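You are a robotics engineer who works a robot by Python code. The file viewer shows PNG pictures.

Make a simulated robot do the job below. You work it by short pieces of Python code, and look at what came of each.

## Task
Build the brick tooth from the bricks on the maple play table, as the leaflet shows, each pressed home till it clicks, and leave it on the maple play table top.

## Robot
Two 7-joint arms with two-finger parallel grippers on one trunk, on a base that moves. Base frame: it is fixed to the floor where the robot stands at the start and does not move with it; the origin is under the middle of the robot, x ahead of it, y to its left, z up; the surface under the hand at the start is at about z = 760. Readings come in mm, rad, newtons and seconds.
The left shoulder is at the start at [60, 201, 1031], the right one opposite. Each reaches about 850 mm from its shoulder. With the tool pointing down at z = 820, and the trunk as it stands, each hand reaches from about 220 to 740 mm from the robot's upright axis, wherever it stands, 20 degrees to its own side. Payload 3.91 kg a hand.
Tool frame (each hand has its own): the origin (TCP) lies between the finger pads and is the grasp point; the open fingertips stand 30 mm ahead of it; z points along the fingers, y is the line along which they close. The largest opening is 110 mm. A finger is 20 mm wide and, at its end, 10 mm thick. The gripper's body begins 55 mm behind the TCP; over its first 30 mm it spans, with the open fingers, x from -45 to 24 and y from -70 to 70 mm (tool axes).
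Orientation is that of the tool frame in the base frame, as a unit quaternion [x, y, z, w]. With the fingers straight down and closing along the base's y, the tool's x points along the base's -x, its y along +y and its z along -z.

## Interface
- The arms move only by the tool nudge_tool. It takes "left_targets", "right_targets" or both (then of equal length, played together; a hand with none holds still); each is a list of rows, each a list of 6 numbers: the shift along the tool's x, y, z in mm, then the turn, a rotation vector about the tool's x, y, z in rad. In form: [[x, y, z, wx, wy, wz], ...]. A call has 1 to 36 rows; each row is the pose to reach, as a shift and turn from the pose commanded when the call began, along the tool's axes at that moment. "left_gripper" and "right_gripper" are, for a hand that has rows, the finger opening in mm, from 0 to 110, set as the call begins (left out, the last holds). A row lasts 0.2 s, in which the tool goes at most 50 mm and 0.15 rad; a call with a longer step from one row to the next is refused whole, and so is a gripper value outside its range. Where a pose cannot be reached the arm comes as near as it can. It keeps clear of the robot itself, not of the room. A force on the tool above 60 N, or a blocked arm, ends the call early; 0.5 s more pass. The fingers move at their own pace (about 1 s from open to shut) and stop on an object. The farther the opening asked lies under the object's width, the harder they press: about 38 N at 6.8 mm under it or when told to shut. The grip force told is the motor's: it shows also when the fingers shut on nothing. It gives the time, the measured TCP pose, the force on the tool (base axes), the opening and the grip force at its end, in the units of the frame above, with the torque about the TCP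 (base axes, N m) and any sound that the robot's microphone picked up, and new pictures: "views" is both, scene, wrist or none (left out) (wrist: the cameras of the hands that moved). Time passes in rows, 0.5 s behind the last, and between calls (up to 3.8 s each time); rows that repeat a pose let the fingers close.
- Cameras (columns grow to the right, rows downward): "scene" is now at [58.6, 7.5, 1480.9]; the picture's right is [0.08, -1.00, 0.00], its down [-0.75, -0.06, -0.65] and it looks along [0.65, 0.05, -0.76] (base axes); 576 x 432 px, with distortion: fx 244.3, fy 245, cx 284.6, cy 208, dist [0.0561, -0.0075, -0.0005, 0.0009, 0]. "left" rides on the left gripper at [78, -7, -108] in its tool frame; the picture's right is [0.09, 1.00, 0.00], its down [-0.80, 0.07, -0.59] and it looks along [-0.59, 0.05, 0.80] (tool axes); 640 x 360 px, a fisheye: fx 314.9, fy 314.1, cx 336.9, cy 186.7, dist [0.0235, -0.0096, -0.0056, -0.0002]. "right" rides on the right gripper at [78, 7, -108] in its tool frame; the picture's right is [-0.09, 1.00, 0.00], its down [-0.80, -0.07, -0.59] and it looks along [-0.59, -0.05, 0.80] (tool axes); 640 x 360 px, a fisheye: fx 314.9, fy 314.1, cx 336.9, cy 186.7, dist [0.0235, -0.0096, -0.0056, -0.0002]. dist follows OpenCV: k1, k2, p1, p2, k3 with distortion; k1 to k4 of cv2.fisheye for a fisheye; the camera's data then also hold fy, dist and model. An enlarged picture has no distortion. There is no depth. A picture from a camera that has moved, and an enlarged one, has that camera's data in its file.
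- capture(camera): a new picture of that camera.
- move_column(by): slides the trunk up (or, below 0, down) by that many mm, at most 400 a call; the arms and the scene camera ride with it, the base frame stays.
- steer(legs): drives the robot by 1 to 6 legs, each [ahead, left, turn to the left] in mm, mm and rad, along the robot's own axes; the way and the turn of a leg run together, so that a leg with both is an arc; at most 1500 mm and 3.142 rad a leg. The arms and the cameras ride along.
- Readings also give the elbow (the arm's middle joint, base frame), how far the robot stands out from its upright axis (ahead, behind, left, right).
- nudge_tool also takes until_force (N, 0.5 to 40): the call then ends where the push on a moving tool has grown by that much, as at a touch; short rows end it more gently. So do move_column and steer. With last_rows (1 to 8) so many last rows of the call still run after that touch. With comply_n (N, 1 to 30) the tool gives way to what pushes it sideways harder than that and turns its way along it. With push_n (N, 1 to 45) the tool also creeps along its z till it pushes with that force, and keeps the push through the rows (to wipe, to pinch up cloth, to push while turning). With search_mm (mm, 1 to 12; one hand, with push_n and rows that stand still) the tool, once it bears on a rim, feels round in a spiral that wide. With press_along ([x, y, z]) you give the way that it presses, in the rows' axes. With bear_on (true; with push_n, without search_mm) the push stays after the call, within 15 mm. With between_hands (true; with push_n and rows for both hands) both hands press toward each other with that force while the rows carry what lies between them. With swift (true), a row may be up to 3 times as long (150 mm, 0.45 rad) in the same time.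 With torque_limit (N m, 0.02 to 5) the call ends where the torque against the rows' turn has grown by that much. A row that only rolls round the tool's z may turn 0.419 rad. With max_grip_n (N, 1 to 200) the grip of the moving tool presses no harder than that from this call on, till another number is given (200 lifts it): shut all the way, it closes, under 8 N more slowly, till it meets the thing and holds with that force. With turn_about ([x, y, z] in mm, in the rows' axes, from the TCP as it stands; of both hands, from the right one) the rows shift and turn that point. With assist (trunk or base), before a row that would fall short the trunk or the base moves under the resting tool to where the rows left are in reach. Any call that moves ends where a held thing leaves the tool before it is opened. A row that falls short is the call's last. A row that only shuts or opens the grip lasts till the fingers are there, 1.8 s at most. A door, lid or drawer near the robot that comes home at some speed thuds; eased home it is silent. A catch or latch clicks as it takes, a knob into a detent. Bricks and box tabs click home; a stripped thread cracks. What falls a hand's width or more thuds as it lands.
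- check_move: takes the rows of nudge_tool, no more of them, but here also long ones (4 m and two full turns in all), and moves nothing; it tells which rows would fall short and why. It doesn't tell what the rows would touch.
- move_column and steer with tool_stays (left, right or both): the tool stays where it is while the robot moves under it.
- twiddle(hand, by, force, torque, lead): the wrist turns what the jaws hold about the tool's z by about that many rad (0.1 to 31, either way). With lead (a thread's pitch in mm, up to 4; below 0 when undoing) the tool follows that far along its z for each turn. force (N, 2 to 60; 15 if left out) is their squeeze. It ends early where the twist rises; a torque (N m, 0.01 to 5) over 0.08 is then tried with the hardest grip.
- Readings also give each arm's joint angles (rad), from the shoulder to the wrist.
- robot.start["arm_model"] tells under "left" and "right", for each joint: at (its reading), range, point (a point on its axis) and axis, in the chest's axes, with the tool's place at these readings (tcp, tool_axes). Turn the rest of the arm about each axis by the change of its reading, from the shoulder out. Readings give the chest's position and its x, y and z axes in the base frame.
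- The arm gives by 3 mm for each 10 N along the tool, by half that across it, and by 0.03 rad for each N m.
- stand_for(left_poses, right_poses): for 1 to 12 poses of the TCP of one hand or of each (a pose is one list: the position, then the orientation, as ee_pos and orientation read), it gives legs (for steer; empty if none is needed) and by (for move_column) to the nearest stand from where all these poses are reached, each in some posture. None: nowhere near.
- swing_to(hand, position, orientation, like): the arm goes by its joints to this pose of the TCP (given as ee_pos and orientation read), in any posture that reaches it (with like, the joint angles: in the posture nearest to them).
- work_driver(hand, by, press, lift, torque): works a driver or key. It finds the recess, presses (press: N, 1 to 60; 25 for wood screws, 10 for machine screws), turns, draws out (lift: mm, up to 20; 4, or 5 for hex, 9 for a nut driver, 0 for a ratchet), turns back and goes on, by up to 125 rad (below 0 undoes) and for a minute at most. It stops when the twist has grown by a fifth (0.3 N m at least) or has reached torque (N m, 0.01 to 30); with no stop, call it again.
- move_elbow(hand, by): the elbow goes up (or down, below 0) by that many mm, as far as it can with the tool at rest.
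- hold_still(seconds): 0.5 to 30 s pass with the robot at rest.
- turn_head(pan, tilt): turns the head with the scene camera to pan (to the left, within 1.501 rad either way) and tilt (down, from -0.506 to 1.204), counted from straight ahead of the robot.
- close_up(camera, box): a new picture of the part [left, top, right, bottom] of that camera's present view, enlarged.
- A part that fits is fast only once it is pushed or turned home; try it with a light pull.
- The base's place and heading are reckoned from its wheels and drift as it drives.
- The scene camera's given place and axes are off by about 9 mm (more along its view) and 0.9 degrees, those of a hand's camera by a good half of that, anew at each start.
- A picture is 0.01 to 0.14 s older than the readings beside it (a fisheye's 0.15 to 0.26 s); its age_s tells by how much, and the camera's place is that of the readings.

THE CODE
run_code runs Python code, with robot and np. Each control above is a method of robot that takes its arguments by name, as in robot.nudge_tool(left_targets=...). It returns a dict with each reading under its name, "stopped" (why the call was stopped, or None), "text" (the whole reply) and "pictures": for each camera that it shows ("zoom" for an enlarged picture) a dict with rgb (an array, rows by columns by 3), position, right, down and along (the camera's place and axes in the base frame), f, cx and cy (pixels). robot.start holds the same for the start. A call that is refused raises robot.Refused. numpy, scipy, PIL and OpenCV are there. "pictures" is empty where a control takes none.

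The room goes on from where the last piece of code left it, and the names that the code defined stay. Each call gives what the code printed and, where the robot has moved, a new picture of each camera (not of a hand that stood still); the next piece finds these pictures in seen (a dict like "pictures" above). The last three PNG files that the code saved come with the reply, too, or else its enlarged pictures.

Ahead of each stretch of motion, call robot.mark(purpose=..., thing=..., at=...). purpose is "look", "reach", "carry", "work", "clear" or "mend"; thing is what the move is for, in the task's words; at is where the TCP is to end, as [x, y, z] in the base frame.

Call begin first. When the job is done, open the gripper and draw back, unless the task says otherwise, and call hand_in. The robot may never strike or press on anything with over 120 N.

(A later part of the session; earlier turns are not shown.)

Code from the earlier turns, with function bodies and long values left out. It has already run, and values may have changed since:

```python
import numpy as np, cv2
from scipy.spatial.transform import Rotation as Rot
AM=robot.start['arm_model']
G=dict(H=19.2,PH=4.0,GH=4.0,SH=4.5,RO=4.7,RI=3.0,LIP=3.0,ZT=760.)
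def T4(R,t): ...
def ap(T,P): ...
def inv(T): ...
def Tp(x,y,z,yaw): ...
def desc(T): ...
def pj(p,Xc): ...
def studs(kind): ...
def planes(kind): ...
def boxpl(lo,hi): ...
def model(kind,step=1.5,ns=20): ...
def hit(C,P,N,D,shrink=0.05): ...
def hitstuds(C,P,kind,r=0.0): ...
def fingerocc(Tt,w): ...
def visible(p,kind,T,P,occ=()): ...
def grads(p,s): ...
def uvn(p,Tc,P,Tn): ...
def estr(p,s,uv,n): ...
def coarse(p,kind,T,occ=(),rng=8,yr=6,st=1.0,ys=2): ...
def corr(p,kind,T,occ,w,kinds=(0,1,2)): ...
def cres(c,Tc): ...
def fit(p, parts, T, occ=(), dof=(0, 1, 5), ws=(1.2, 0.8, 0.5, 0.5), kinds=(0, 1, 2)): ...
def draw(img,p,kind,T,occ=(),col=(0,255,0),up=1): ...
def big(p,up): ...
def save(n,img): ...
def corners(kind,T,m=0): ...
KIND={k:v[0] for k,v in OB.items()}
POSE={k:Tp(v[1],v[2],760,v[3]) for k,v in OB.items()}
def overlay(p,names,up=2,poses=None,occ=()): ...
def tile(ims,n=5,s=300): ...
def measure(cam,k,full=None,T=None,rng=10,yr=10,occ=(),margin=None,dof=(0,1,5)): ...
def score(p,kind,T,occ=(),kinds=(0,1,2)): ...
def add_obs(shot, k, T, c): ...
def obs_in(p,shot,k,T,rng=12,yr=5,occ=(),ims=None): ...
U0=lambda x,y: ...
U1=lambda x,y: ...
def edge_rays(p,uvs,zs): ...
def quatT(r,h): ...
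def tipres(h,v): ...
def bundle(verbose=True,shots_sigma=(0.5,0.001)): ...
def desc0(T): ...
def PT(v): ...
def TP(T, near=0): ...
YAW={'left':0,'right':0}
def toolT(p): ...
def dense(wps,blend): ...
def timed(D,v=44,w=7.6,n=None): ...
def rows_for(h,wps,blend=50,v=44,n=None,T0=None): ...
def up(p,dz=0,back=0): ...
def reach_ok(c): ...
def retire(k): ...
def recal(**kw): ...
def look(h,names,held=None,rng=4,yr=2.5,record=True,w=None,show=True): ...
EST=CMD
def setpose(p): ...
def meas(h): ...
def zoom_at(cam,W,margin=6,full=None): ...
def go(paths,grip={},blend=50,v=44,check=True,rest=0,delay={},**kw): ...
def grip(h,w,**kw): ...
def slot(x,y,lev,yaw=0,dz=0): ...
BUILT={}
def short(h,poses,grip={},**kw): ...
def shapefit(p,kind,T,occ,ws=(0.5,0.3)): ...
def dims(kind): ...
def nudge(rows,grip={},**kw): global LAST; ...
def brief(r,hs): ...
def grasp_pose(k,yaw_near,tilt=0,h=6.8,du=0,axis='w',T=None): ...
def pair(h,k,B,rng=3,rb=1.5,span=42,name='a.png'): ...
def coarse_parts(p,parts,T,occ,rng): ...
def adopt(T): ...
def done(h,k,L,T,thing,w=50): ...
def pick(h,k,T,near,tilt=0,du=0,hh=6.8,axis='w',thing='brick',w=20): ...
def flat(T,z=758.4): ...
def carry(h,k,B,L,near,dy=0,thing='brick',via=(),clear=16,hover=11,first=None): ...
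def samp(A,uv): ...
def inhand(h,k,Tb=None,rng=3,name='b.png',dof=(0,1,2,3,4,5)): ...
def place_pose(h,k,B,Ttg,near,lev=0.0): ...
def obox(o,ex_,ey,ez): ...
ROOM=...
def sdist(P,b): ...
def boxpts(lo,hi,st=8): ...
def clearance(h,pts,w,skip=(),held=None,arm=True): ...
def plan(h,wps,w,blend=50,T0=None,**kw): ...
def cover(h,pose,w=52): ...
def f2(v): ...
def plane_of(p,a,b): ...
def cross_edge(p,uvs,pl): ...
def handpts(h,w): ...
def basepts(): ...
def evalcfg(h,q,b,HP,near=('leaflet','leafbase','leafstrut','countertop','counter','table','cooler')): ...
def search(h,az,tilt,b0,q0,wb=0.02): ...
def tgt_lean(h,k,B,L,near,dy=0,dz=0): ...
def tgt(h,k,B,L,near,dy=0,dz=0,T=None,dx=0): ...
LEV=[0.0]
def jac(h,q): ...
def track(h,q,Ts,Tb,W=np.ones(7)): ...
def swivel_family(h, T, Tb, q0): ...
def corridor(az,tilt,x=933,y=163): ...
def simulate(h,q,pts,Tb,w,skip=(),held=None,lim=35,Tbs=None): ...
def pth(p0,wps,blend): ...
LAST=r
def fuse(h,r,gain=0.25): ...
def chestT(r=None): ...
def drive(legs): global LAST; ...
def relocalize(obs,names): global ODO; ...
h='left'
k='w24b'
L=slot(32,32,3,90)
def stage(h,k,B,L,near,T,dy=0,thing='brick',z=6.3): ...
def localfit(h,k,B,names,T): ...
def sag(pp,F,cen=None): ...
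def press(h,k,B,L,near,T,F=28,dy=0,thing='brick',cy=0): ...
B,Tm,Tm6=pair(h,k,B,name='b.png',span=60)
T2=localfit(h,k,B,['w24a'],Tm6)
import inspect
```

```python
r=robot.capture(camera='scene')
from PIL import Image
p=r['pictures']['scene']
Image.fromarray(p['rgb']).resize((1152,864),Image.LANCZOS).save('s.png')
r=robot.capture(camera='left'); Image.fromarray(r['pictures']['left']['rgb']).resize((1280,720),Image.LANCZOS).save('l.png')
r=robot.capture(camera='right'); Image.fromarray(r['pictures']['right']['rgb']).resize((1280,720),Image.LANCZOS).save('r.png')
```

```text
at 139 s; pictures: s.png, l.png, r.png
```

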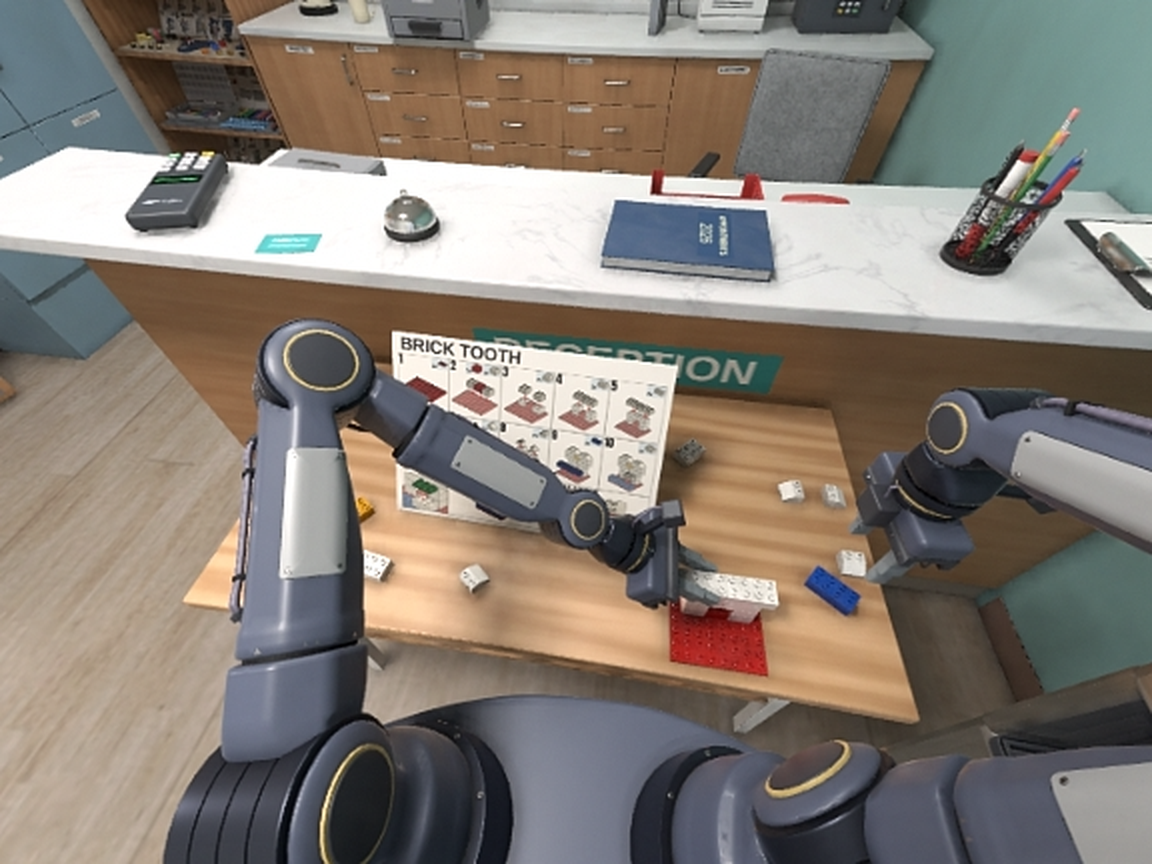

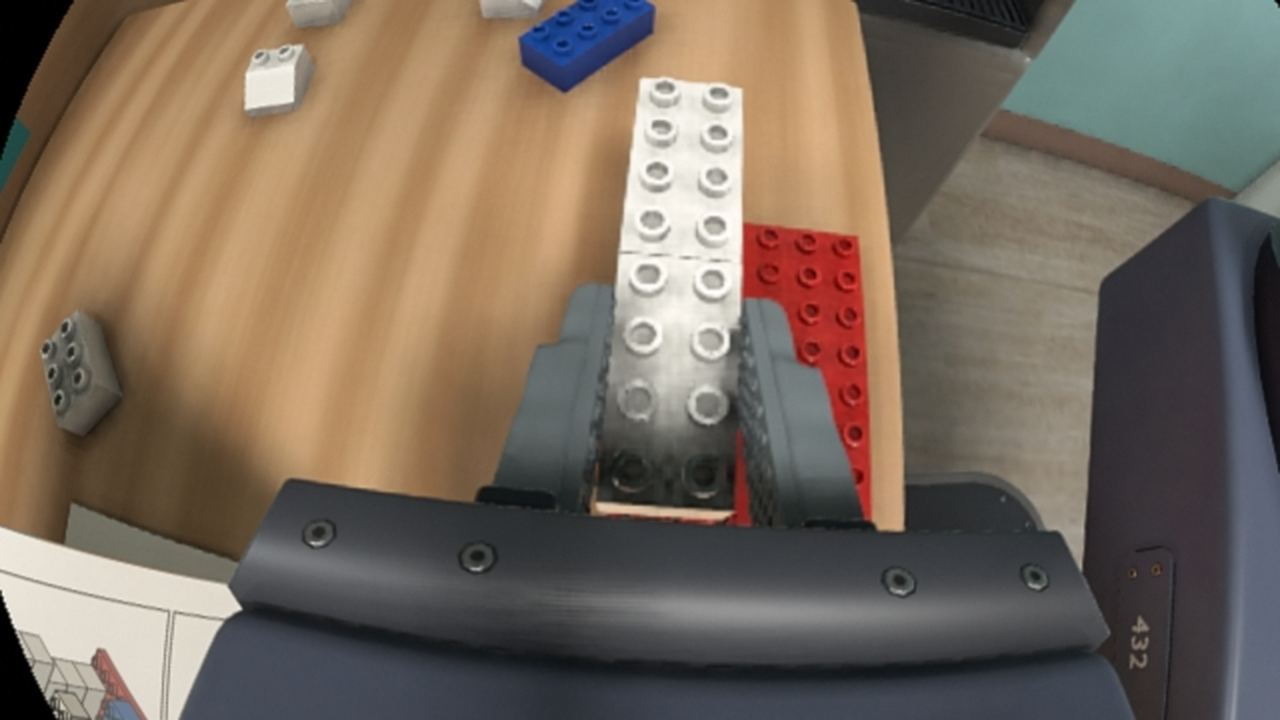

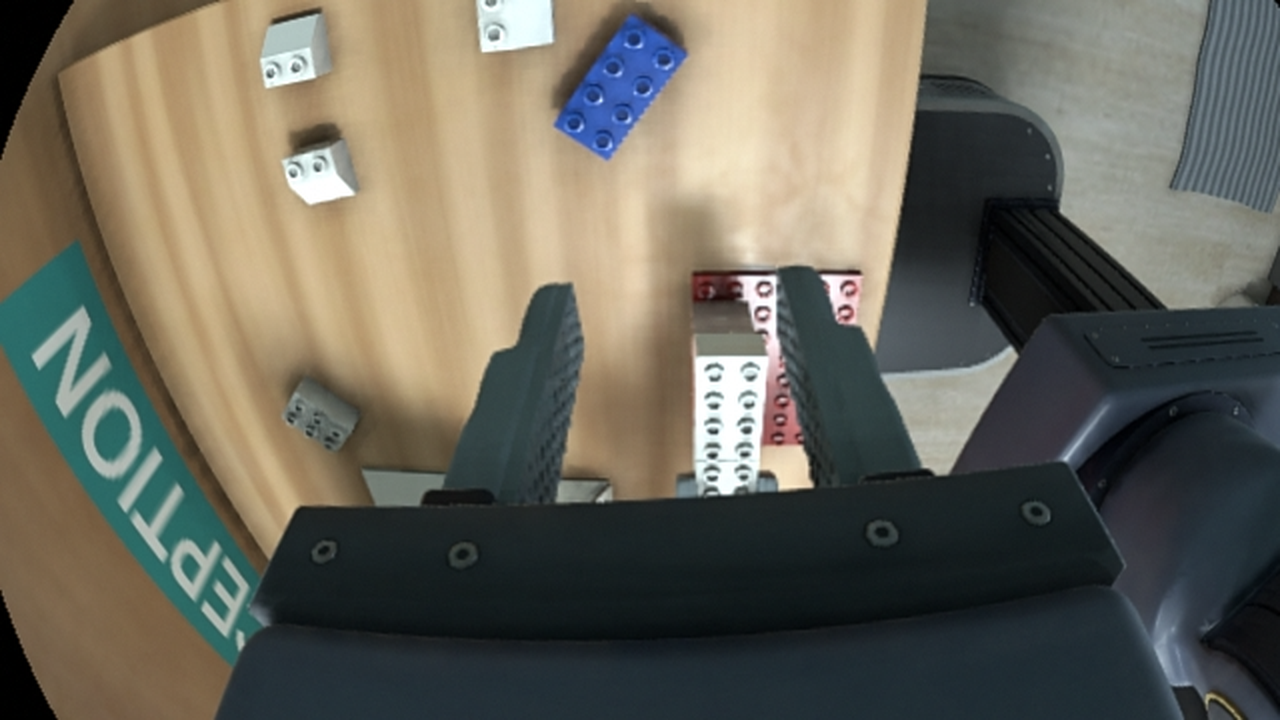

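```python
print(np.array(AM['left']['range']).T, np.array(AM['right']['range']).T)
POSE['w24b']=POSE['plate']@slot(32,32,3,90)
cur=TP(EST['left'],YAW['left']); print(cur)
for tl in (0,15,25):
    g=grasp_pose('w23c',80,tl,5.5,0)
    u=up(cur,40); u[1]+=12
    pts=pth(cur,[u,up(g,0,90)+[0,-10,15,0,0,0],up(g,0,32)],[25,60])
    q=simulate('left',LAST['left_joint angles'],pts,chestT(),50,skip=('w24b',))
    q=simulate('left',q,pth(up(g,0,32),[g],[]),chestT(),50,skip=('w23c',))
    B_=inv(PT(g))@POSE['w23c']; t=TP(POSE['plate']@slot(32,-40,4,90)@inv(B_),86)
    q=simulate('left',q,pth(g,[up(g,110),up(t,30),t],[60,16]),chestT(),31,skip=('w23c',),held=('w23c',B_))
cr=TP(EST['right'],YAW['right']); g=grasp_pose('slb',90,0,4,0); print(g)
q=simulate('right',LAST['right_joint angles'],pth(cr,[up(g,130),up(g,40)],[80]),chestT(),50)
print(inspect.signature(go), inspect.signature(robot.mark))
```

```text
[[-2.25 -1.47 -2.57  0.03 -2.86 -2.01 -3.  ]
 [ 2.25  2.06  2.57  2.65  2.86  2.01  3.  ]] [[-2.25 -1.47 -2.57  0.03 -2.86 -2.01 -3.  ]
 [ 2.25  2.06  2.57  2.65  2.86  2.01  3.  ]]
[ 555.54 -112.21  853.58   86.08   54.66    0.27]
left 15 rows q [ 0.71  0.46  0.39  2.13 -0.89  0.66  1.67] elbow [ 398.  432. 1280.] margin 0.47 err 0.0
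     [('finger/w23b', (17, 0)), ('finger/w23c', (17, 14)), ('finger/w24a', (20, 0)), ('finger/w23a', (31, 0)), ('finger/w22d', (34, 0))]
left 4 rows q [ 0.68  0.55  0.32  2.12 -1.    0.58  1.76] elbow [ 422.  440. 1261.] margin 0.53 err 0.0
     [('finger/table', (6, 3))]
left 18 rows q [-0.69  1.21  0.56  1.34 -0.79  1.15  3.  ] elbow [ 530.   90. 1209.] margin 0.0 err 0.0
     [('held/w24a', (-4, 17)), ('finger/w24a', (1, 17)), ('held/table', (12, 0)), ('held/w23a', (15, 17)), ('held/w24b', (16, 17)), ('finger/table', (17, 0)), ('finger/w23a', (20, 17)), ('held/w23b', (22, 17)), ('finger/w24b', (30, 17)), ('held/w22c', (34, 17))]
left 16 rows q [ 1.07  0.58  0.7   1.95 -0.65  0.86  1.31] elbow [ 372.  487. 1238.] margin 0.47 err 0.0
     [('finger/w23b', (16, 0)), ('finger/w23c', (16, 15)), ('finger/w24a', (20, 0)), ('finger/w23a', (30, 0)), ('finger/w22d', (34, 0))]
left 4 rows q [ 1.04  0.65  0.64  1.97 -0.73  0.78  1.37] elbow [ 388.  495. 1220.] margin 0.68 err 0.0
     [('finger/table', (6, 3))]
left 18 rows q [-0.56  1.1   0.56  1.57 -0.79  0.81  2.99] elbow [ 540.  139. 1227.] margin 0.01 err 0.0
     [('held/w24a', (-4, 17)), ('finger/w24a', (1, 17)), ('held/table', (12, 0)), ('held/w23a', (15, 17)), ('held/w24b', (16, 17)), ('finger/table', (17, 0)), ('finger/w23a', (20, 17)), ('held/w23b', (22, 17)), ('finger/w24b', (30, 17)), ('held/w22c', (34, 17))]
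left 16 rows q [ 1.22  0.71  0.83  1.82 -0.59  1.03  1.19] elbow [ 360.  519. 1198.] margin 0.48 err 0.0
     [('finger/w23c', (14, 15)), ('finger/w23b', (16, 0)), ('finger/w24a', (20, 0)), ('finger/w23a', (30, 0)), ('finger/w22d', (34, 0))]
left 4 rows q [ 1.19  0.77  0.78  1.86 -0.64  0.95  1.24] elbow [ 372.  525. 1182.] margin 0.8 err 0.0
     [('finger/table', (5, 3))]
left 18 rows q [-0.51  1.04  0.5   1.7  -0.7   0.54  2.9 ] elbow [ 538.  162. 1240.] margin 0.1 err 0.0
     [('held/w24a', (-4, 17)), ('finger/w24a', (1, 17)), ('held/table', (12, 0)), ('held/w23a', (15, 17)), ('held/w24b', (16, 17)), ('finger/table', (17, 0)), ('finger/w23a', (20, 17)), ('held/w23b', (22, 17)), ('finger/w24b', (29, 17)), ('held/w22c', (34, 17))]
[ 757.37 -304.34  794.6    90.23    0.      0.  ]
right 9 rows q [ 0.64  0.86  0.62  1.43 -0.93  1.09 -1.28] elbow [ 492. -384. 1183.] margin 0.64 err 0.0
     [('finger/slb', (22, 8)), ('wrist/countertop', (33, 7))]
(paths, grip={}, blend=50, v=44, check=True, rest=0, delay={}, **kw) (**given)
at 139 s; pictures: none, as the robot has not moved
```

```python
g=grasp_pose('w23c',-100,0,5.5,0); print(g)
u=up(cur,42); u[1]+=14; u[4]-=6
m=up(g,85); m[1]-=25; m[3]+=18
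pts=pth(cur,[u,m,up(g,32)],[25,50])
q=simulate('left',LAST['left_joint angles'],pts,chestT(),50,skip=('w24b',))
qs=track('left',LAST['left_joint angles'],[PT(p) for p in pts],chestT()); print(np.array(qs)[::3])
q=simulate('left',q,pth(up(g,0,32),[g],[]),chestT(),50,skip=('w23c',))
B_=inv(PT(g))@POSE['w23c']
for yy in (-40,40):
    t=TP(POSE['plate']@slot(32,yy,4,-90)@Tp(0,0,0,0)@inv(B_),-94)
    if abs(t[3]+94)>90: t=TP(POSE['plate']@slot(32,yy,4,90)@inv(B_),-94)
    print(t)
    simulate('left',q,pth(g,[up(g,110),up(t,30),t],[60,16]),chestT(),31,skip=('w23c',),held=('w23c',B_))
```

```text
[ 575.12  362.84  796.1  -105.78    0.      0.  ]
left 30 rows q [ 1.25  0.76  1.13  2.13 -1.3   1.07 -1.2 ] elbow [ 357.  529. 1182.] margin 0.48 err 0.0
     [('body/leafstrut', (12, 7)), ('finger/w23b', (16, 0)), ('finger/w23c', (17, 29)), ('finger/w24a', (20, 0)), ('finger/w23a', (31, 0)), ('finger/w22d', (34, 0))]
[[ 0.04  1.08  0.66  2.05 -0.23 -0.    2.02]
 [ 0.12  0.94  0.74  1.97 -0.27  0.49  1.9 ]
 [ 0.19  0.95  0.79  1.87 -0.37  0.89  1.65]
 [ 0.22  0.94  0.81  1.82 -0.49  1.16  1.39]
 [ 0.25  0.9   0.83  1.85 -0.64  1.31  1.1 ]
 [ 0.34  0.83  0.87  1.94 -0.81  1.36  0.78]
 [ 0.51  0.74  0.94  2.06 -0.97  1.33  0.41]
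 [ 0.77  0.64  1.05  2.16 -1.09  1.22 -0.05]
 [ 1.09  0.61  1.17  2.17 -1.13  1.12 -0.62]
 [ 1.24  0.72  1.16  2.14 -1.24  1.08 -1.1 ]]
left 4 rows q [ 1.22  0.84  1.04  2.12 -1.4   1.04 -1.14] elbow [ 370.  536. 1160.] margin 0.53 err 0.0
     [('finger/table', (6, 3))]
[ 550.11 -194.4   876.42  -94.21    0.     -0.  ]
left 18 rows q [-0.52  1.35  0.88  1.34 -1.1   1.33 -0.01] elbow [ 571.  108. 1155.] margin 0.45 err 0.0
     [('held/w24a', (-4, 17)), ('finger/w24a', (1, 17)), ('held/table', (12, 0)), ('held/w23a', (15, 17)), ('held/w24b', (16, 17)), ('finger/table', (17, 0)), ('finger/w23a', (20, 17)), ('held/w23b', (22, 17)), ('finger/w24b', (30, 17)), ('held/w22c', (34, 17))]
[ 555.98 -114.61  876.42  -94.21    0.     -0.  ]
left 16 rows q [-0.33  1.22  0.89  1.63 -1.12  1.27  0.02] elbow [ 585.  182. 1174.] margin 0.46 err 0.0
     [('held/w24b', (-4, 15)), ('finger/w24b', (1, 15)), ('held/table', (12, 0)), ('held/w23b', (15, 15)), ('held/w24a', (16, 15)), ('finger/table', (17, 0)), ('finger/w23b', (20, 15)), ('held/w23a', (22, 15)), ('finger/w24a', (30, 15)), ('held/w22d', (34, 15))]
at 139 s; pictures: none, as the robot has not moved
```

```python
cur=done('left','w24b',L,Tm6,'white 2x4 brick')
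g=grasp_pose('w23c',-100,0,5.5,0)
u=up(cur,42); u[1]+=14; u[4]-=6
m=up(g,85); m[1]-=25; m[3]+=18
gr=grasp_pose('slb',90,0,4,0)
robot.mark(purpose='reach',thing='white 2x3 brick',at=g[:3].round(1).tolist())
go({'left':[u,m,up(g,32)],'right':[up(gr,105)+[-25,0,0,0,0,0],up(gr,36)]},blend=40,rest=1)
o=look('left',['w23c','w23d','org','sld'],rng=7,record=False)
```

```text
left pos [554.9, -114.2, 853.6] F [0.6, -0.2, 0.7] M [0.02, 0.0, 0.02] w 50.3 gf 0.1 elbow [591.3, 305.9, 1156.8] q [0.059, 1.134, 0.661, 2.049, -0.253, -0.042, 1.998]
t 140.0 stopped None []
  reading-est left [0.36 0.06 0.4 ] [-0.07  0.02 -0.11]
CHECK left hand would fall short: row 27 (row 27: joint 7 at its end (1 is at the shoulder); short by 1.0 mm and 0.105 rad; another posture of the arm reaches the last pose; with assist the robot looks for a place from which the rows are in reach)
Traceback (most recent call last):
  File "code93", line 7, in <module>
    go({'left':[u,m,up(g,32)],'right':[up(gr,105)+[-25,0,0,0,0,0],up(gr,36)]},blend=40,rest=1)
    ~~^^^^^^^^^^^^^^^^^^^^^^^^^^^^^^^^^^^^^^^^^^^^^^^^^^^^^^^^^^^^^^^^^^^^^^^^^^^^^^^^^^^^^^^^
RuntimeError: not reachable
at 140 s; pictures: scene, left
```

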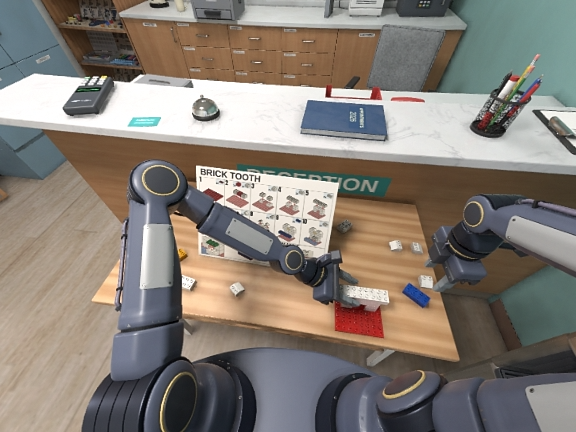

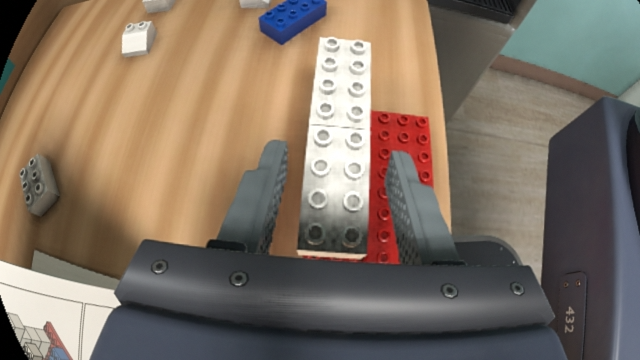

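```python
for dt,dy_,dz in ((20,25,50),(30,45,60),(40,70,70)):
    u=up(cur,dz); u[1]+=dy_; u[4]-=dt
    try:
        r=go({'left':[u,m,up(g,32)],'right':[up(gr,105)+[-25,0,0,0,0,0],up(gr,36)]},blend=30,rest=1,check='only'); print(dt,'ok',r)
    except Exception as e: print(dt,e)
    q=simulate('left',LAST['left_joint angles'],pth(cur,[u,m,up(g,32)],[30,30]),chestT(),50,skip=('w24b',))
```

```text
502023834, 0.2255151124711574, -5.027007231506559, 2.5499442909990844e-16, -0.036003900300886744, 0.00013272560472248903], [3.4484990008095338, 0.9020604498844023, -20.10802892602601, 2.558437883032366e-16, -0.1440156012035475, 0.0005309024188898417], [6.552148101538137, 1.7139148547803416, -38.20525495944952, 2.5553856543163295e-16, -0.2736296422867401, 0.001008714595890669], [9.65579720226674, 2.5257692596763945, -56.30248099287297, 2.491245179997689e-16, -0.4032436833699329, 0.0014865267728915018], [12.479160622562972, 3.3404595155841434, -74.64335086486557, -0.0020709325878544116, -0.5326943207671891, 0.004478675027043117], [10.593983836168377, 4.126397498215397, -95.19334705505378, -0.0344079133009168, -0.6476437133960214, 0.049451939192337126], [2.2802553151626626, 4.632697660977442, -112.83149958381966, -0.09858840956402913, -0.705219171250771, 0.1462252173647309], [-8.38370493770708, 4.88376089430858, -125.63196104226517, -0.17099711501139622, -0.7169697188515094, 0.2560419541225962], [-19.22506334845457, 5.104449567255756, -137.79331473099012, -0.24299509740276107, -0.7215437774169243, 0.36702130317306253], [-30.066421759202058, 5.325138240203046, -149.95466841971495, -0.313841921008138, -0.7238051860204754, 0.4788703763091014], [-40.90778016994955, 5.545826913150336, -162.11602210843978, -0.38351473713210277, -0.7236302859333613, 0.5915594732149991], [-51.749138580697036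, 5.766515586097626, -174.2773757971646, -0.45198892743807, -0.7208864076188526, 0.7050550180491645], [-62.590496991444525, 5.9872042590449155, -186.43872948588955, -0.5192378717228578, -0.7154310692540344, 0.8193189917609288], [-73.43185540219201, 6.207892931992319, -198.60008317461438, -0.585232680905709, -0.707111074642611, 0.9343082722313207], [-84.2732138129395, 6.428581604939495, -210.76143686333933, -0.6499418887459799, -0.6957614986374396, 1.0499738648676358], [-95.11457222368699, 6.649270277886785, -222.92279055206416, -0.7133310945167556, -0.6812045465449037, 1.1662600026549375], [-105.95593063443448, 6.869958950834189, -235.084144240789, -0.7753625472840894, -0.6632482722046835, 1.283103090201473], [-116.79728904518208, 7.090647623781365, -247.24549792951382, -0.8359946605048678, -0.6416851375484425, 1.4004304608007982], [-127.63864745592946, 7.3113362967287685, -259.40685161823865, -0.8951814432748323, -0.6162903944838711, 1.5181589087077094], [-138.48000586667706, 7.532024969675945, -271.5682053069636, -0.9528718316252148, -0.5868202680078668, 1.636192950355181], [-149.32136427742444, 7.752713642623235, -283.7295589956884, -1.0090088996487212, -0.5530099176619259, 1.7544227577048366], [-160.16272268817193, 7.973402315570638, -295.89091268441325, -1.0635289257682041, -0.5145711530263783, 1.872721693793507], [-171.00408109891953, 8.194090988517928, -308.0522663731382, -1.116360283940583, -0.471189878257261, 1.9909433641448486], [-181.84543950966702, 8.414779661465218, -320.213620061863, -1.167422122765231, -0.42252324123914986, 2.1089180772199394], [-192.6867979204144, 8.635468334412622, -332.37497375058797, -1.2166227870388266, -0.36819646557955843, 2.2264485814399184], [-203.528156331162, 8.856157007359911, -344.5363274393128, -1.2638579259102978, -0.3077993496432336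, 2.3433049142388005], [-214.36951474190948, 9.076845680307088, -356.69768112803774, -1.3090082190283066, -0.24088242797207418, 2.4592181585302457], [-225.7591009369994, 9.318348726936733, -368.16784108770764, -1.352530026089918, -0.16684322921950934, 2.573572141437389], [-239.9049129846029, 9.664529064090743, -376.15859769036683, -1.3968643345349896, -0.08496654767106461, 2.6847514867921136], [-258.1333535759603, 10.165874345168277, -378.98025495018805, 1.44273118430729, -0.004778643812923188, -2.7893343174607215], [-278.72888492093745, 10.777843373639826, -376.0098142799785, 1.39405328109189, -0.08537900926007727, -2.6974354886560548], [-291.473727390692, 11.159773476153305, -373.7341372953615, 1.364873393974786, -0.1312762385895445, -2.6412146922343314], [-295.7220082139434, 11.28708351032435, -372.97557830048913, 1.3550804138579338, -0.1461797704044462, -2.6223440609445547]], array([[ 555.62, -108.58,  857.29,   86.12,   52.6 ,    0.21],
       [ 555.62,  -97.75,  868.12,   86.12,   46.42,    0.21],
       [ 555.62,  -84.75,  881.12,   86.12,   38.99,    0.21],
       [ 555.62,  -71.76,  894.11,   86.12,   31.56,    0.21],
       [ 555.65,  -58.4 ,  907.02,   85.94,   24.15,    0.21],
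       [ 555.99,  -40.53,  917.36,   82.84,   17.54,    0.21],
       [ 556.72,  -21.34,  920.78,   76.35,   14.13,    0.2 ],
       [ 557.55,   -4.75,  919.48,   68.99,   13.22,    0.19],
       [ 558.37,   11.42,  917.67,   61.59,   12.6 ,    0.18],
       [ 559.2 ,   27.59,  915.86,   54.19,   11.97,    0.17],
       [ 560.03,   43.77,  914.05,   46.79,   11.35,    0.16],
       [ 560.86,   59.94,  912.24,   39.39,   10.73,    0.15],
       [ 561.69,   76.11,  910.42,   31.99,   10.1 ,    0.15],
       [ 562.52,   92.28,  908.61,   24.59,    9.48,    0.14],
       [ 563.35,  108.45,  906.8 ,   17.19,    8.85,    0.13],
       [ 564.18,  124.62,  904.99,    9.79,    8.23,    0.12],
       [ 565.01,  140.79,  903.18,    2.39,    7.61,    0.11],
       [ 565.84,  156.96,  901.37,   -5.01,    6.98,    0.1 ],
       [ 566.67,  173.14,  899.55,  -12.41,    6.36,    0.09],
       [ 567.5 ,  189.31,  897.74,  -19.81,    5.73,    0.08],
       [ 568.33,  205.48,  895.93,  -27.21,    5.11,    0.07],
       [ 569.16,  221.65,  894.12,  -34.61,    4.48,    0.06],
       [ 569.99,  237.82,  892.31,  -42.01,    3.86,    0.06],
       [ 570.82,  253.99,  890.49,  -49.41,    3.24,    0.05],
       [ 571.65,  270.16,  888.68,  -56.81,    2.61,    0.04],
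       [ 572.48,  286.34,  886.87,  -64.21,    1.99,    0.03],
       [ 573.31,  302.51,  885.06,  -71.61,    1.36,    0.02],
       [ 574.1 ,  318.43,  882.4 ,  -79.01,    0.77,    0.01],
       [ 574.72,  333.12,  875.48,  -86.43,    0.3 ,    0.  ],
       [ 575.08,  345.97,  862.24,  -93.85,    0.03,    0.  ],
       [ 575.12,  355.48,  843.72, -100.48,    0.  ,    0.  ],
       [ 575.12,  361.  ,  832.  , -104.46,    0.  ,    0.  ],
       [ 575.12,  362.84,  828.1 , -105.78,    0.  ,    0.  ]])), 'right': ([[0.6020990264677266, -11.167587815152501, 4.145538945757835, 0.00011557857863017913, -6.0940565366857154e-05, -0.00015546007903415187], [2.408396105870736, -44.67035126061023, 16.58215578303168, 0.0004622572540321989, -0.00024386993323742367, -0.0006217981495006519], [4.575952601154427, -84.87366739515949, 31.506095987760204, 0.0008781586363042004, -0.000463598330401916, -0.001181320304186191], [6.743509096438061, -125.07698352970874, 46.43003619248884, 0.0012939366441470162, -0.0006835592107190695, -0.0017407512769061688], [8.561453302732673, -161.90895424965697, 67.39366416639984, 0.0016429932626240843, -0.000868452174732905, -0.0022104661774617917], [8.864212156341978, -179.232501121288, 101.24501122726826, 0.001702683395745742, -0.0009000906711624714, -0.002290794667935337], [8.858383041940442, -187.10517417877782, 122.85871867751928, 0.001702683395745742, -0.0009000906711624714, -0.002290794667935337], [8.856440003806597, -189.72939853127434, 130.06328782760284, 0.001702683395745742, -0.0009000906711624714, -0.002290794667935337]], array([[ 579.01, -296.28,  956.81,   90.11,    0.05,   -0.09],
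       [ 612.49, -298.04,  944.32,   90.14,    0.04,   -0.07],
       [ 652.67, -300.15,  929.33,   90.17,    0.03,   -0.05],
       [ 692.85, -302.26,  914.34,   90.2 ,    0.01,   -0.02],
       [ 729.65, -304.03,  893.32,   90.23,    0.  ,   -0.  ],
       [ 746.92, -304.34,  859.44,   90.23,    0.  ,    0.  ],
       [ 754.76, -304.34,  837.81,   90.23,    0.  ,    0.  ],
       [ 757.37, -304.34,  830.6 ,   90.23,    0.  ,    0.  ]]))}
left 33 rows q [ 0.78  0.47  0.48  2.13 -0.94  0.69 -1.43] elbow [ 394.  442. 1274.] margin 0.47 err 0.0
     [('finger/w23b', (9, 0)), ('finger/w24a', (17, 0)), ('finger/w23c', (17, 32)), ('finger/w22d', (24, 0)), ('finger/w23a', (25, 0))]
at 140 s; pictures: scene
```

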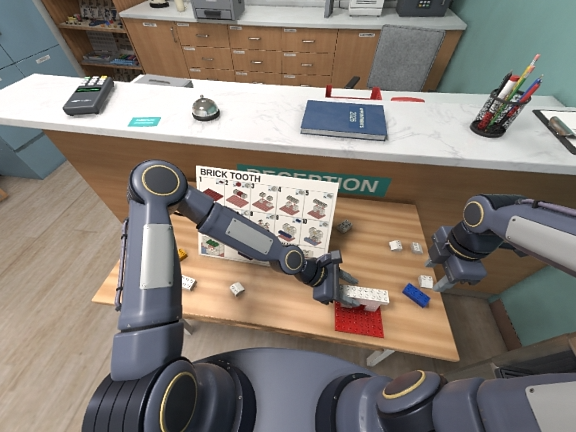

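```python
u=up(cur,60); u[1]+=45; u[4]-=32
P={'left':[u,m,up(g,32)],'right':[up(gr,105)+[-25,0,0,0,0,0],up(gr,36)]}
try: r=go(P,blend=30,rest=1,check='only')
except Exception as e:
    u=up(cur,70); u[1]+=70; u[4]-=40; P['left'][0]=u
robot.mark(purpose='reach',thing='white 2x3 brick',at=g[:3].round(1).tolist())
r=go(P,blend=30,rest=1)
o=look('left',['w23c','w23d','org'],rng=7,record=False)
```

```text
33 left hand would fall short: row 29 (row 29: joint 7 at its end (1 is at the shoulder); short by 2.0 mm and 0.105 rad; another posture of the arm reaches the last pose; with assist the robot looks for a place from which the rows are in reach)
CHECK left hand would fall short: row 29 (row 29: joint 7 at its end (1 is at the shoulder); short by 2.0 mm and 0.105 rad; another posture of the arm reaches the last pose; with assist the robot looks for a place from which the rows are in reach)
Traceback (most recent call last):
  File "code95", line 7, in <module>
    r=go(P,blend=30,rest=1)
RuntimeError: not reachable
at 140 s; pictures: scene
```

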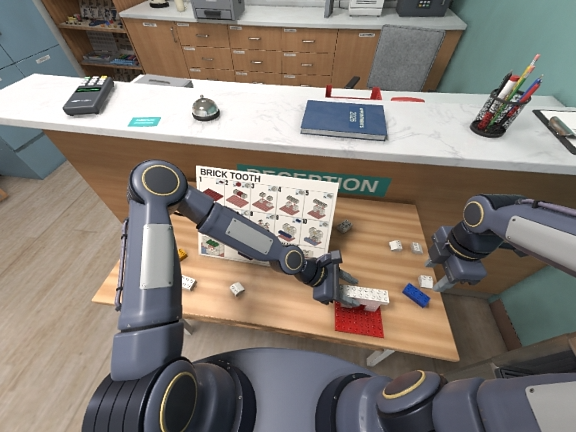

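```python
import io,contextlib
def unwrap(rows):
    out=[]; prev=np.zeros(3)
    for r in rows:
        r=np.array(r,float); w=r[3:]; n=np.linalg.norm(w)
        if n>1e-6:
            c=[w*(1+2*np.pi*j/n) for j in(-1,0,1)]; w=min(c,key=lambda x:np.linalg.norm(x-prev))
        prev=w; out.append(list(map(float,np.r_[r[:3],w])))
    return out
def plan(P,rest=1,**kw):
    with contextlib.redirect_stdout(io.StringIO()): d=go(P,check='only',**kw)
    n=max(len(v[0]) for v in d.values())+rest
    rows={h:unwrap(list(v[0])+[v[0][-1]]*(n-len(v[0]))) for h,v in d.items()}
    print(n,robot.check_move(**{h+'_targets':x for h,x in rows.items()})['text'][:300]); return rows,d
for dt,dy_,dz in ((6,14,42),(20,25,50)):
    u=up(cur,dz); u[1]+=dy_; u[4]-=dt; P['left'][0]=u
    rows,d=plan(P,blend=30)
    q=simulate('left',LAST['left_joint angles'],d['left'][1],chestT(),50,skip=('w24b',))
```

```text
31 every row is in reach
left 30 rows q [ 1.25  0.76  1.13  2.13 -1.3   1.07 -1.19] elbow [ 357.  529. 1182.] margin 0.48 err 0.0
     [('body/leafstrut', (12, 7)), ('finger/w23b', (14, 0)), ('finger/w23c', (17, 29)), ('finger/w24a', (18, 0)), ('finger/w23a', (29, 0)), ('finger/w22d', (32, 0))]
32 every row is in reach
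left 31 rows q [ 1.06  0.59  0.84  2.13 -1.13  0.86 -1.29] elbow [ 375.  487. 1237.] margin 0.48 err 0.0
     [('finger/w23b', (10, 0)), ('finger/w24a', (16, 0)), ('finger/w23c', (17, 30)), ('finger/w23a', (25, 0)), ('finger/w22d', (26, 0)), ('body/leafstrut', (27, 8))]
at 140 s; pictures: scene
```

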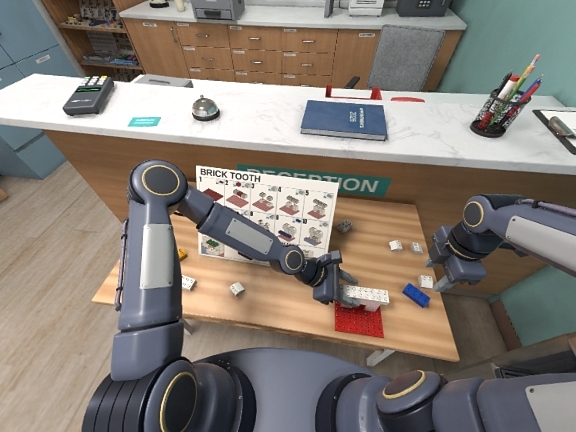

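```python
def run(rows,d,grip={},**kw):
    r=nudge(rows,grip,**kw)
    for h in d: YAW[h]=d[h][1][-1][3]
    return r
robot.mark(purpose='reach',thing='white 2x3 brick',at=g[:3].round(1).tolist())
r=run(rows,d)
o=look('left',['w23c','w23d','org'],rng=7,record=False)
```

```text
left pos [573.1, 359.2, 828.2] F [-0.3, 0.3, 0.1] M [0.0, 0.04, -0.01] w 50.3 gf 0.0 elbow [366.6, 500.4, 1221.2] q [1.136, 0.635, 0.949, 2.14, -1.196, 0.92, -1.244]
right pos [758.5, -308.3, 829.4] F [-0.5, -0.1, -0.1] M [0.0, -0.01, 0.0] w 49.4 gf 0.1 elbow [493.4, -381.3, 1188.4] q [0.625, 0.848, 0.569, 1.436, -0.904, 1.061, -1.299]
t 147.3 stopped None []
  reading-est left [ 0.47 -1.58  0.29] [ 0.16 -0.08  0.14]
  reading-est right [ 1.28 -2.62 -0.93] [-0.04 -0.01  0.19]
left21 w23c [575.3  360.6  757.77  74.56] was [575.12 362.84 758.6   74.22] 0.09 358 361 True
w23d not seen
left21 org [668.9  414.69 757.72  50.94] was [669.35 415.94 758.6   50.34] 0.1 265 269 True
at 147 s; pictures: scene, right, left, a.png
```

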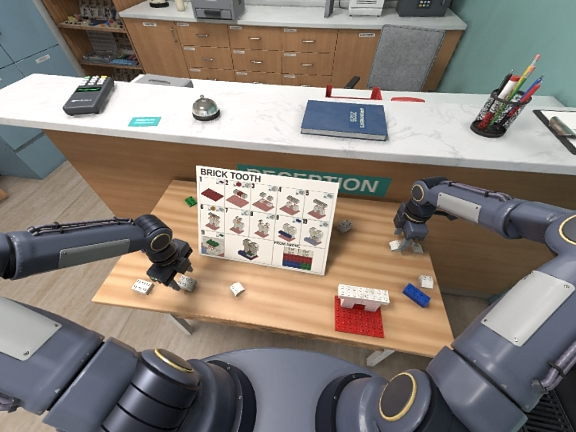

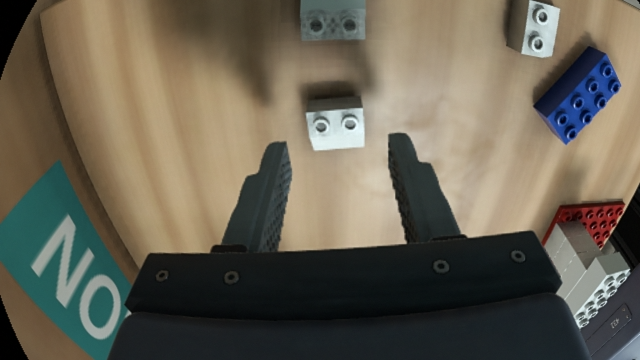

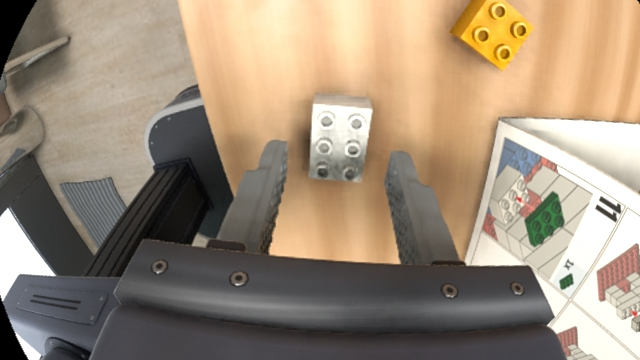

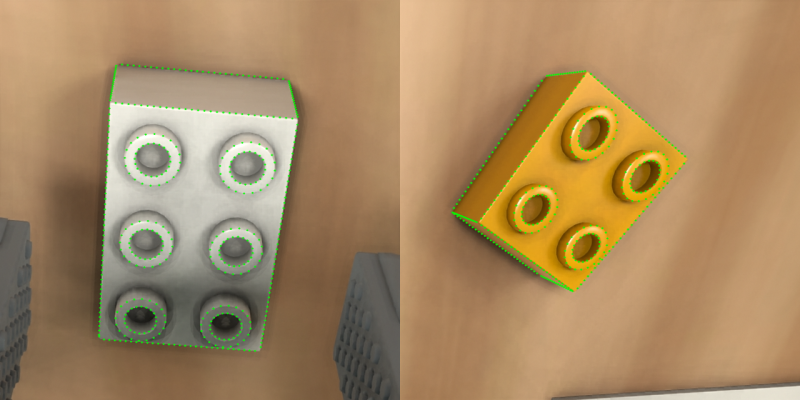

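```python
h='left';k='w23c'; POSE['org']=flat(o['org'],758.6)
B=pick(h,k,flat(o[k]),-105,hh=5.5,thing='white 2x3 brick')
L=slot(32,40,4,90)
hv=tgt(h,k,B,L,-94,0,11); cur=TP(EST[h],YAW[h]); print(cur,hv)
m=up(cur,100); m[1]-=40
q=simulate('left',LAST['left_joint angles'],pth(cur,[m,up(hv,16),hv],[45,16]),chestT(),31,skip=(k,),held=(k,B))
```

```text
left pos [574.4, 358.7, 796.1] F [-0.4, 0.1, 0.1] M [0.02, 0.03, 0.04] w 50.3 gf 0.1 elbow [386.1, 510.9, 1201.6] q [1.089, 0.716, 0.857, 2.135, -1.309, 0.878, -1.162]
t 148.4 stopped None []
  reading-est left [ 1.56 -0.64  0.81] [ 0.16 -0.13  0.11]
left pos [574.0, 358.7, 795.7] F [-0.2, -0.5, -0.2] M [0.02, -0.01, 0.0] w 30.3 gf 38.0 elbow [386.1, 510.9, 1201.6] q [1.091, 0.716, 0.855, 2.138, -1.314, 0.873, -1.157]
t 149.4 stopped None []
  reading-est left [ 0.02 -0.35 -0.2 ] [-0.09 -0.04  0.  ]
held w23c in tool [-0.41 -0.08 37.91] world [575.49 359.96 758.14  74.43   0.3    0.04] 0.101 319 324
tip clearance 5.87
[ 575.7   360.36  796.05 -105.47   -0.04    0.02] [ 556.11 -113.59  890.21  -93.76   -0.04    0.02]
left 15 rows q [-0.37  1.15  0.84  1.62 -1.03  1.24 -0.01] elbow [ 573.  181. 1197.] margin 0.45 err 0.0
     [('held/w24b', (6, 14)), ('held/table', (10, 0)), ('finger/w24b', (12, 14)), ('finger/table', (16, 0)), ('held/w24a', (18, 14)), ('held/w23b', (26, 14)), ('held/w23a', (31, 14)), ('finger/w23b', (32, 14)), ('finger/w24a', (33, 14))]
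at 149 s; pictures: scene, left, c.png
```

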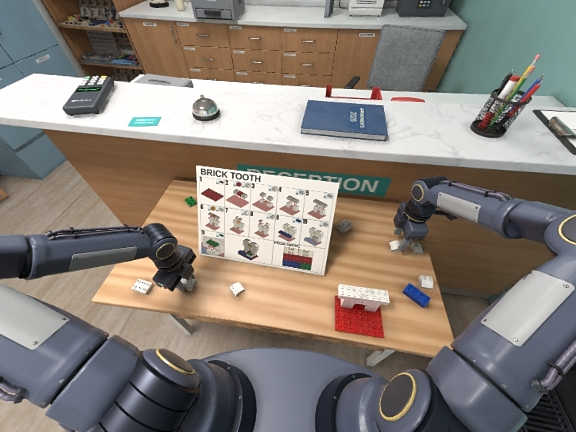

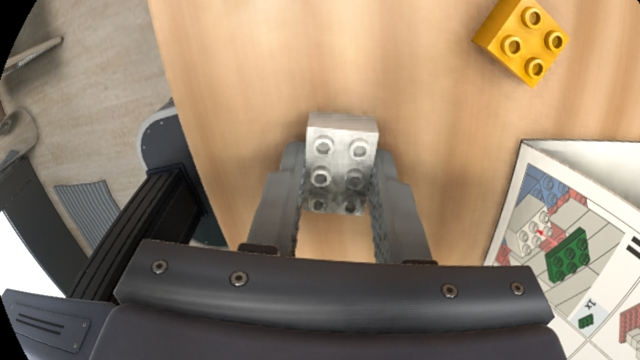

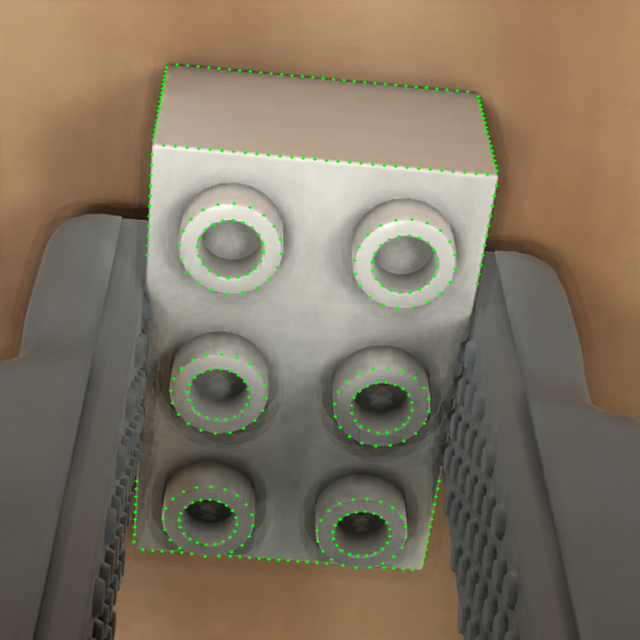

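```python
B,Tm,Tm6=carry(h,k,B,L,-94,dy=0,thing='white 2x3 brick',first=m)
```

```text
left pos [555.8, -115.8, 889.7] F [0.7, 0.3, -0.1] M [-0.03, -0.01, -0.03] w 30.3 gf 38.0 elbow [574.0, 180.6, 1200.9] q [-0.374, 1.147, 0.838, 1.632, -1.04, 1.23, 0.0]
t 153.3 stopped None []
  reading-est left [-0.18 -0.75 -0.25] [-0.14 -0.14  0.23]
held w23c in tool [-0.44 -0.11 37.95] world [ 555.94 -114.26  852.2    86.06    0.34    0.05] 0.066 319 324
model [ 521.25 -152.1   759.4    -3.54] 0.124 1148 1162 6dof [ 521.31 -152.02  759.41   -3.49   -0.07    0.15] 0.089
brick in model [32.29 39.91 92.8  89.6   0.34  0.05] 6dof [32.37 40.04 92.65 89.55  0.49  0.11]
at 153 s; pictures: scene, left, a.png
```

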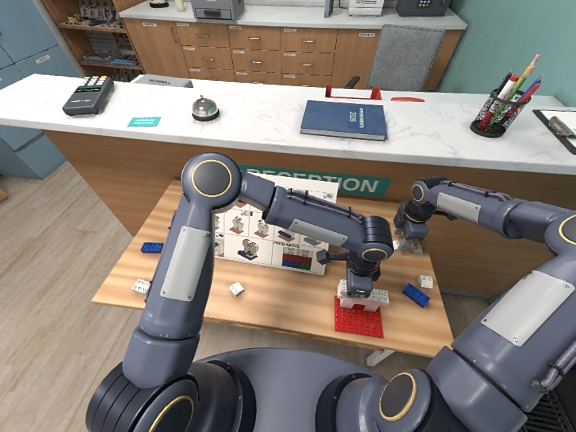

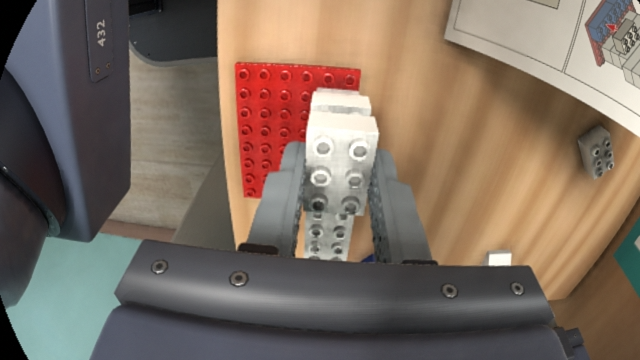

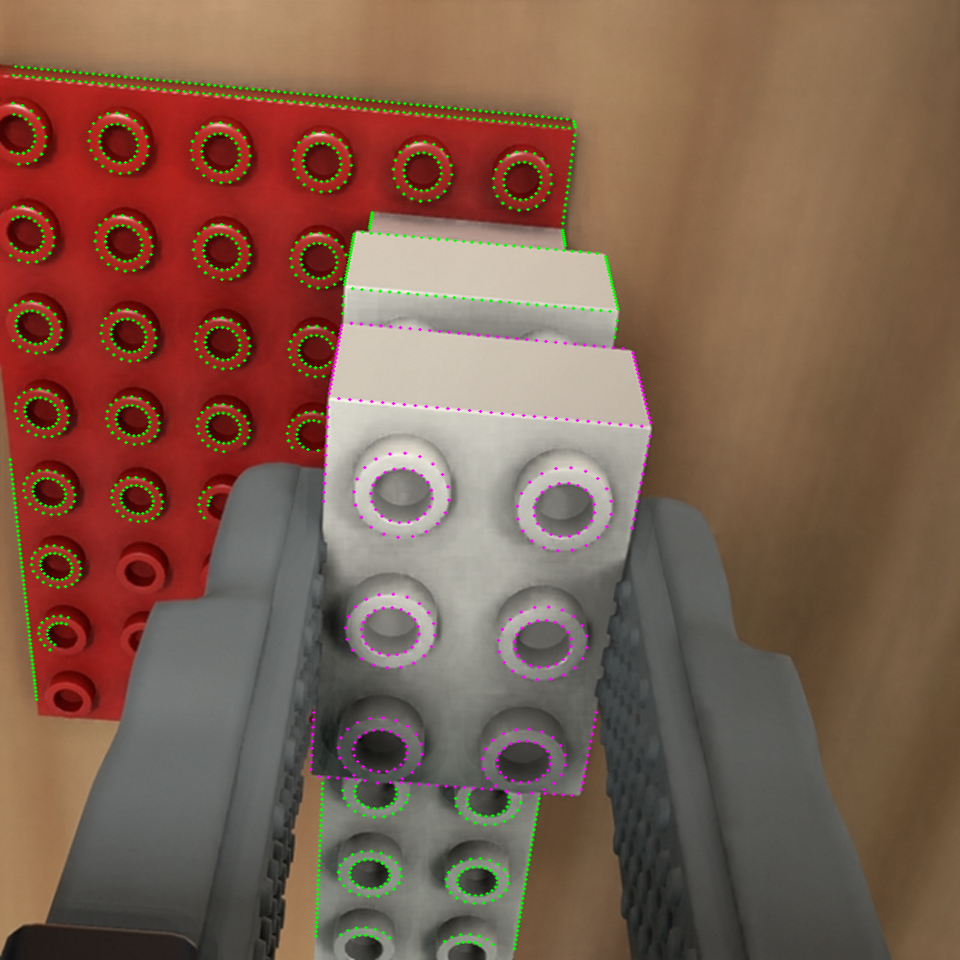

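```python
def seat(h,k,B,L,near,Tm6,thing,dy=0,F=33,cy=0,nb=None,span=42):
    adopt(Tm6)
    LEV[0]=0.6; stage(h,k,B,L,near,Tm6,dy=dy*0.9,thing=thing); LEV[0]=0
    B,Tm,Tm6=pair(h,k,B,rng=1.5,span=span)
    if nb: localfit(h,k,B,nb,Tm6)
    return B,Tm,Tm6
B,Tm,Tm6=seat(h,k,B,L,-94,Tm6,'white 2x3 brick')
e=desc(inv(Tm6@L)@EST[h]@B); print(e)
if abs(e[0])<1.2 and abs(e[1])<1.2 and e[2]>4.8:
    r,ok=press(h,k,B,L,-94,Tm6,F=33,dy=0,thing='white 2x3 brick'); print(ok)
    B,Tm,Tm6=pair(h,k,B,rng=1.5)
```

```text
left pos [555.3, -116.1, 883.3] F [-0.4, -0.4, 0.1] M [0.0, 0.0, 0.04] w 30.3 gf 38.4 elbow [572.2, 179.0, 1196.7] q [-0.374, 1.152, 0.829, 1.637, -1.045, 1.22, 0.012]
t 154.2 stopped None []
  reading-est left [ 0.03  0.16 -1.44] [ 0.01 -0.37  0.08]
held w23c in tool [-0.42 -0.11 37.94] world [ 555.57 -114.27  847.6    86.49    0.1    -0.01] 0.065 320 324
model [ 521.29 -152.99  759.52   -3.71] 0.164 1109 1121 6dof [ 521.46 -152.82  759.59   -3.57   -0.2     0.25] 0.093
brick in model [31.7  40.86 88.08 90.2   0.1  -0.01] 6dof [31.96 40.99 87.71 90.06  0.35  0.19]
[0.99 0.04 5.61 0.06 0.35 0.19]
left pos [555.7, -118.0, 880.3] F [0.4, -0.6, -0.4] M [-0.04, 0.01, -0.02] w 30.3 gf 38.1 elbow [574.8, 178.4, 1194.4] q [-0.382, 1.162, 0.815, 1.632, -1.047, 1.213, 0.012]
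t 156.5 stopped None ['heard: click']
  reading-est left [ 0.19 -1.03  0.56] [-0.01 -0.04  0.13]
True
held w23c in tool [-0.5  -0.14 37.93] world [ 555.59 -115.59  841.69   86.35    0.31    0.04] 0.069 323 328
model [ 521.39 -153.58  759.57   -3.54] 0.127 997 1009 6dof [ 521.52 -153.5   759.76   -3.45   -0.18   -0.  ] 0.085
brick in model [31.79 40.03 82.12 89.89  0.31  0.04] 6dof [31.98 39.89 81.84 89.8   0.31  0.22]
at 157 s; pictures: scene, left, a.png
```

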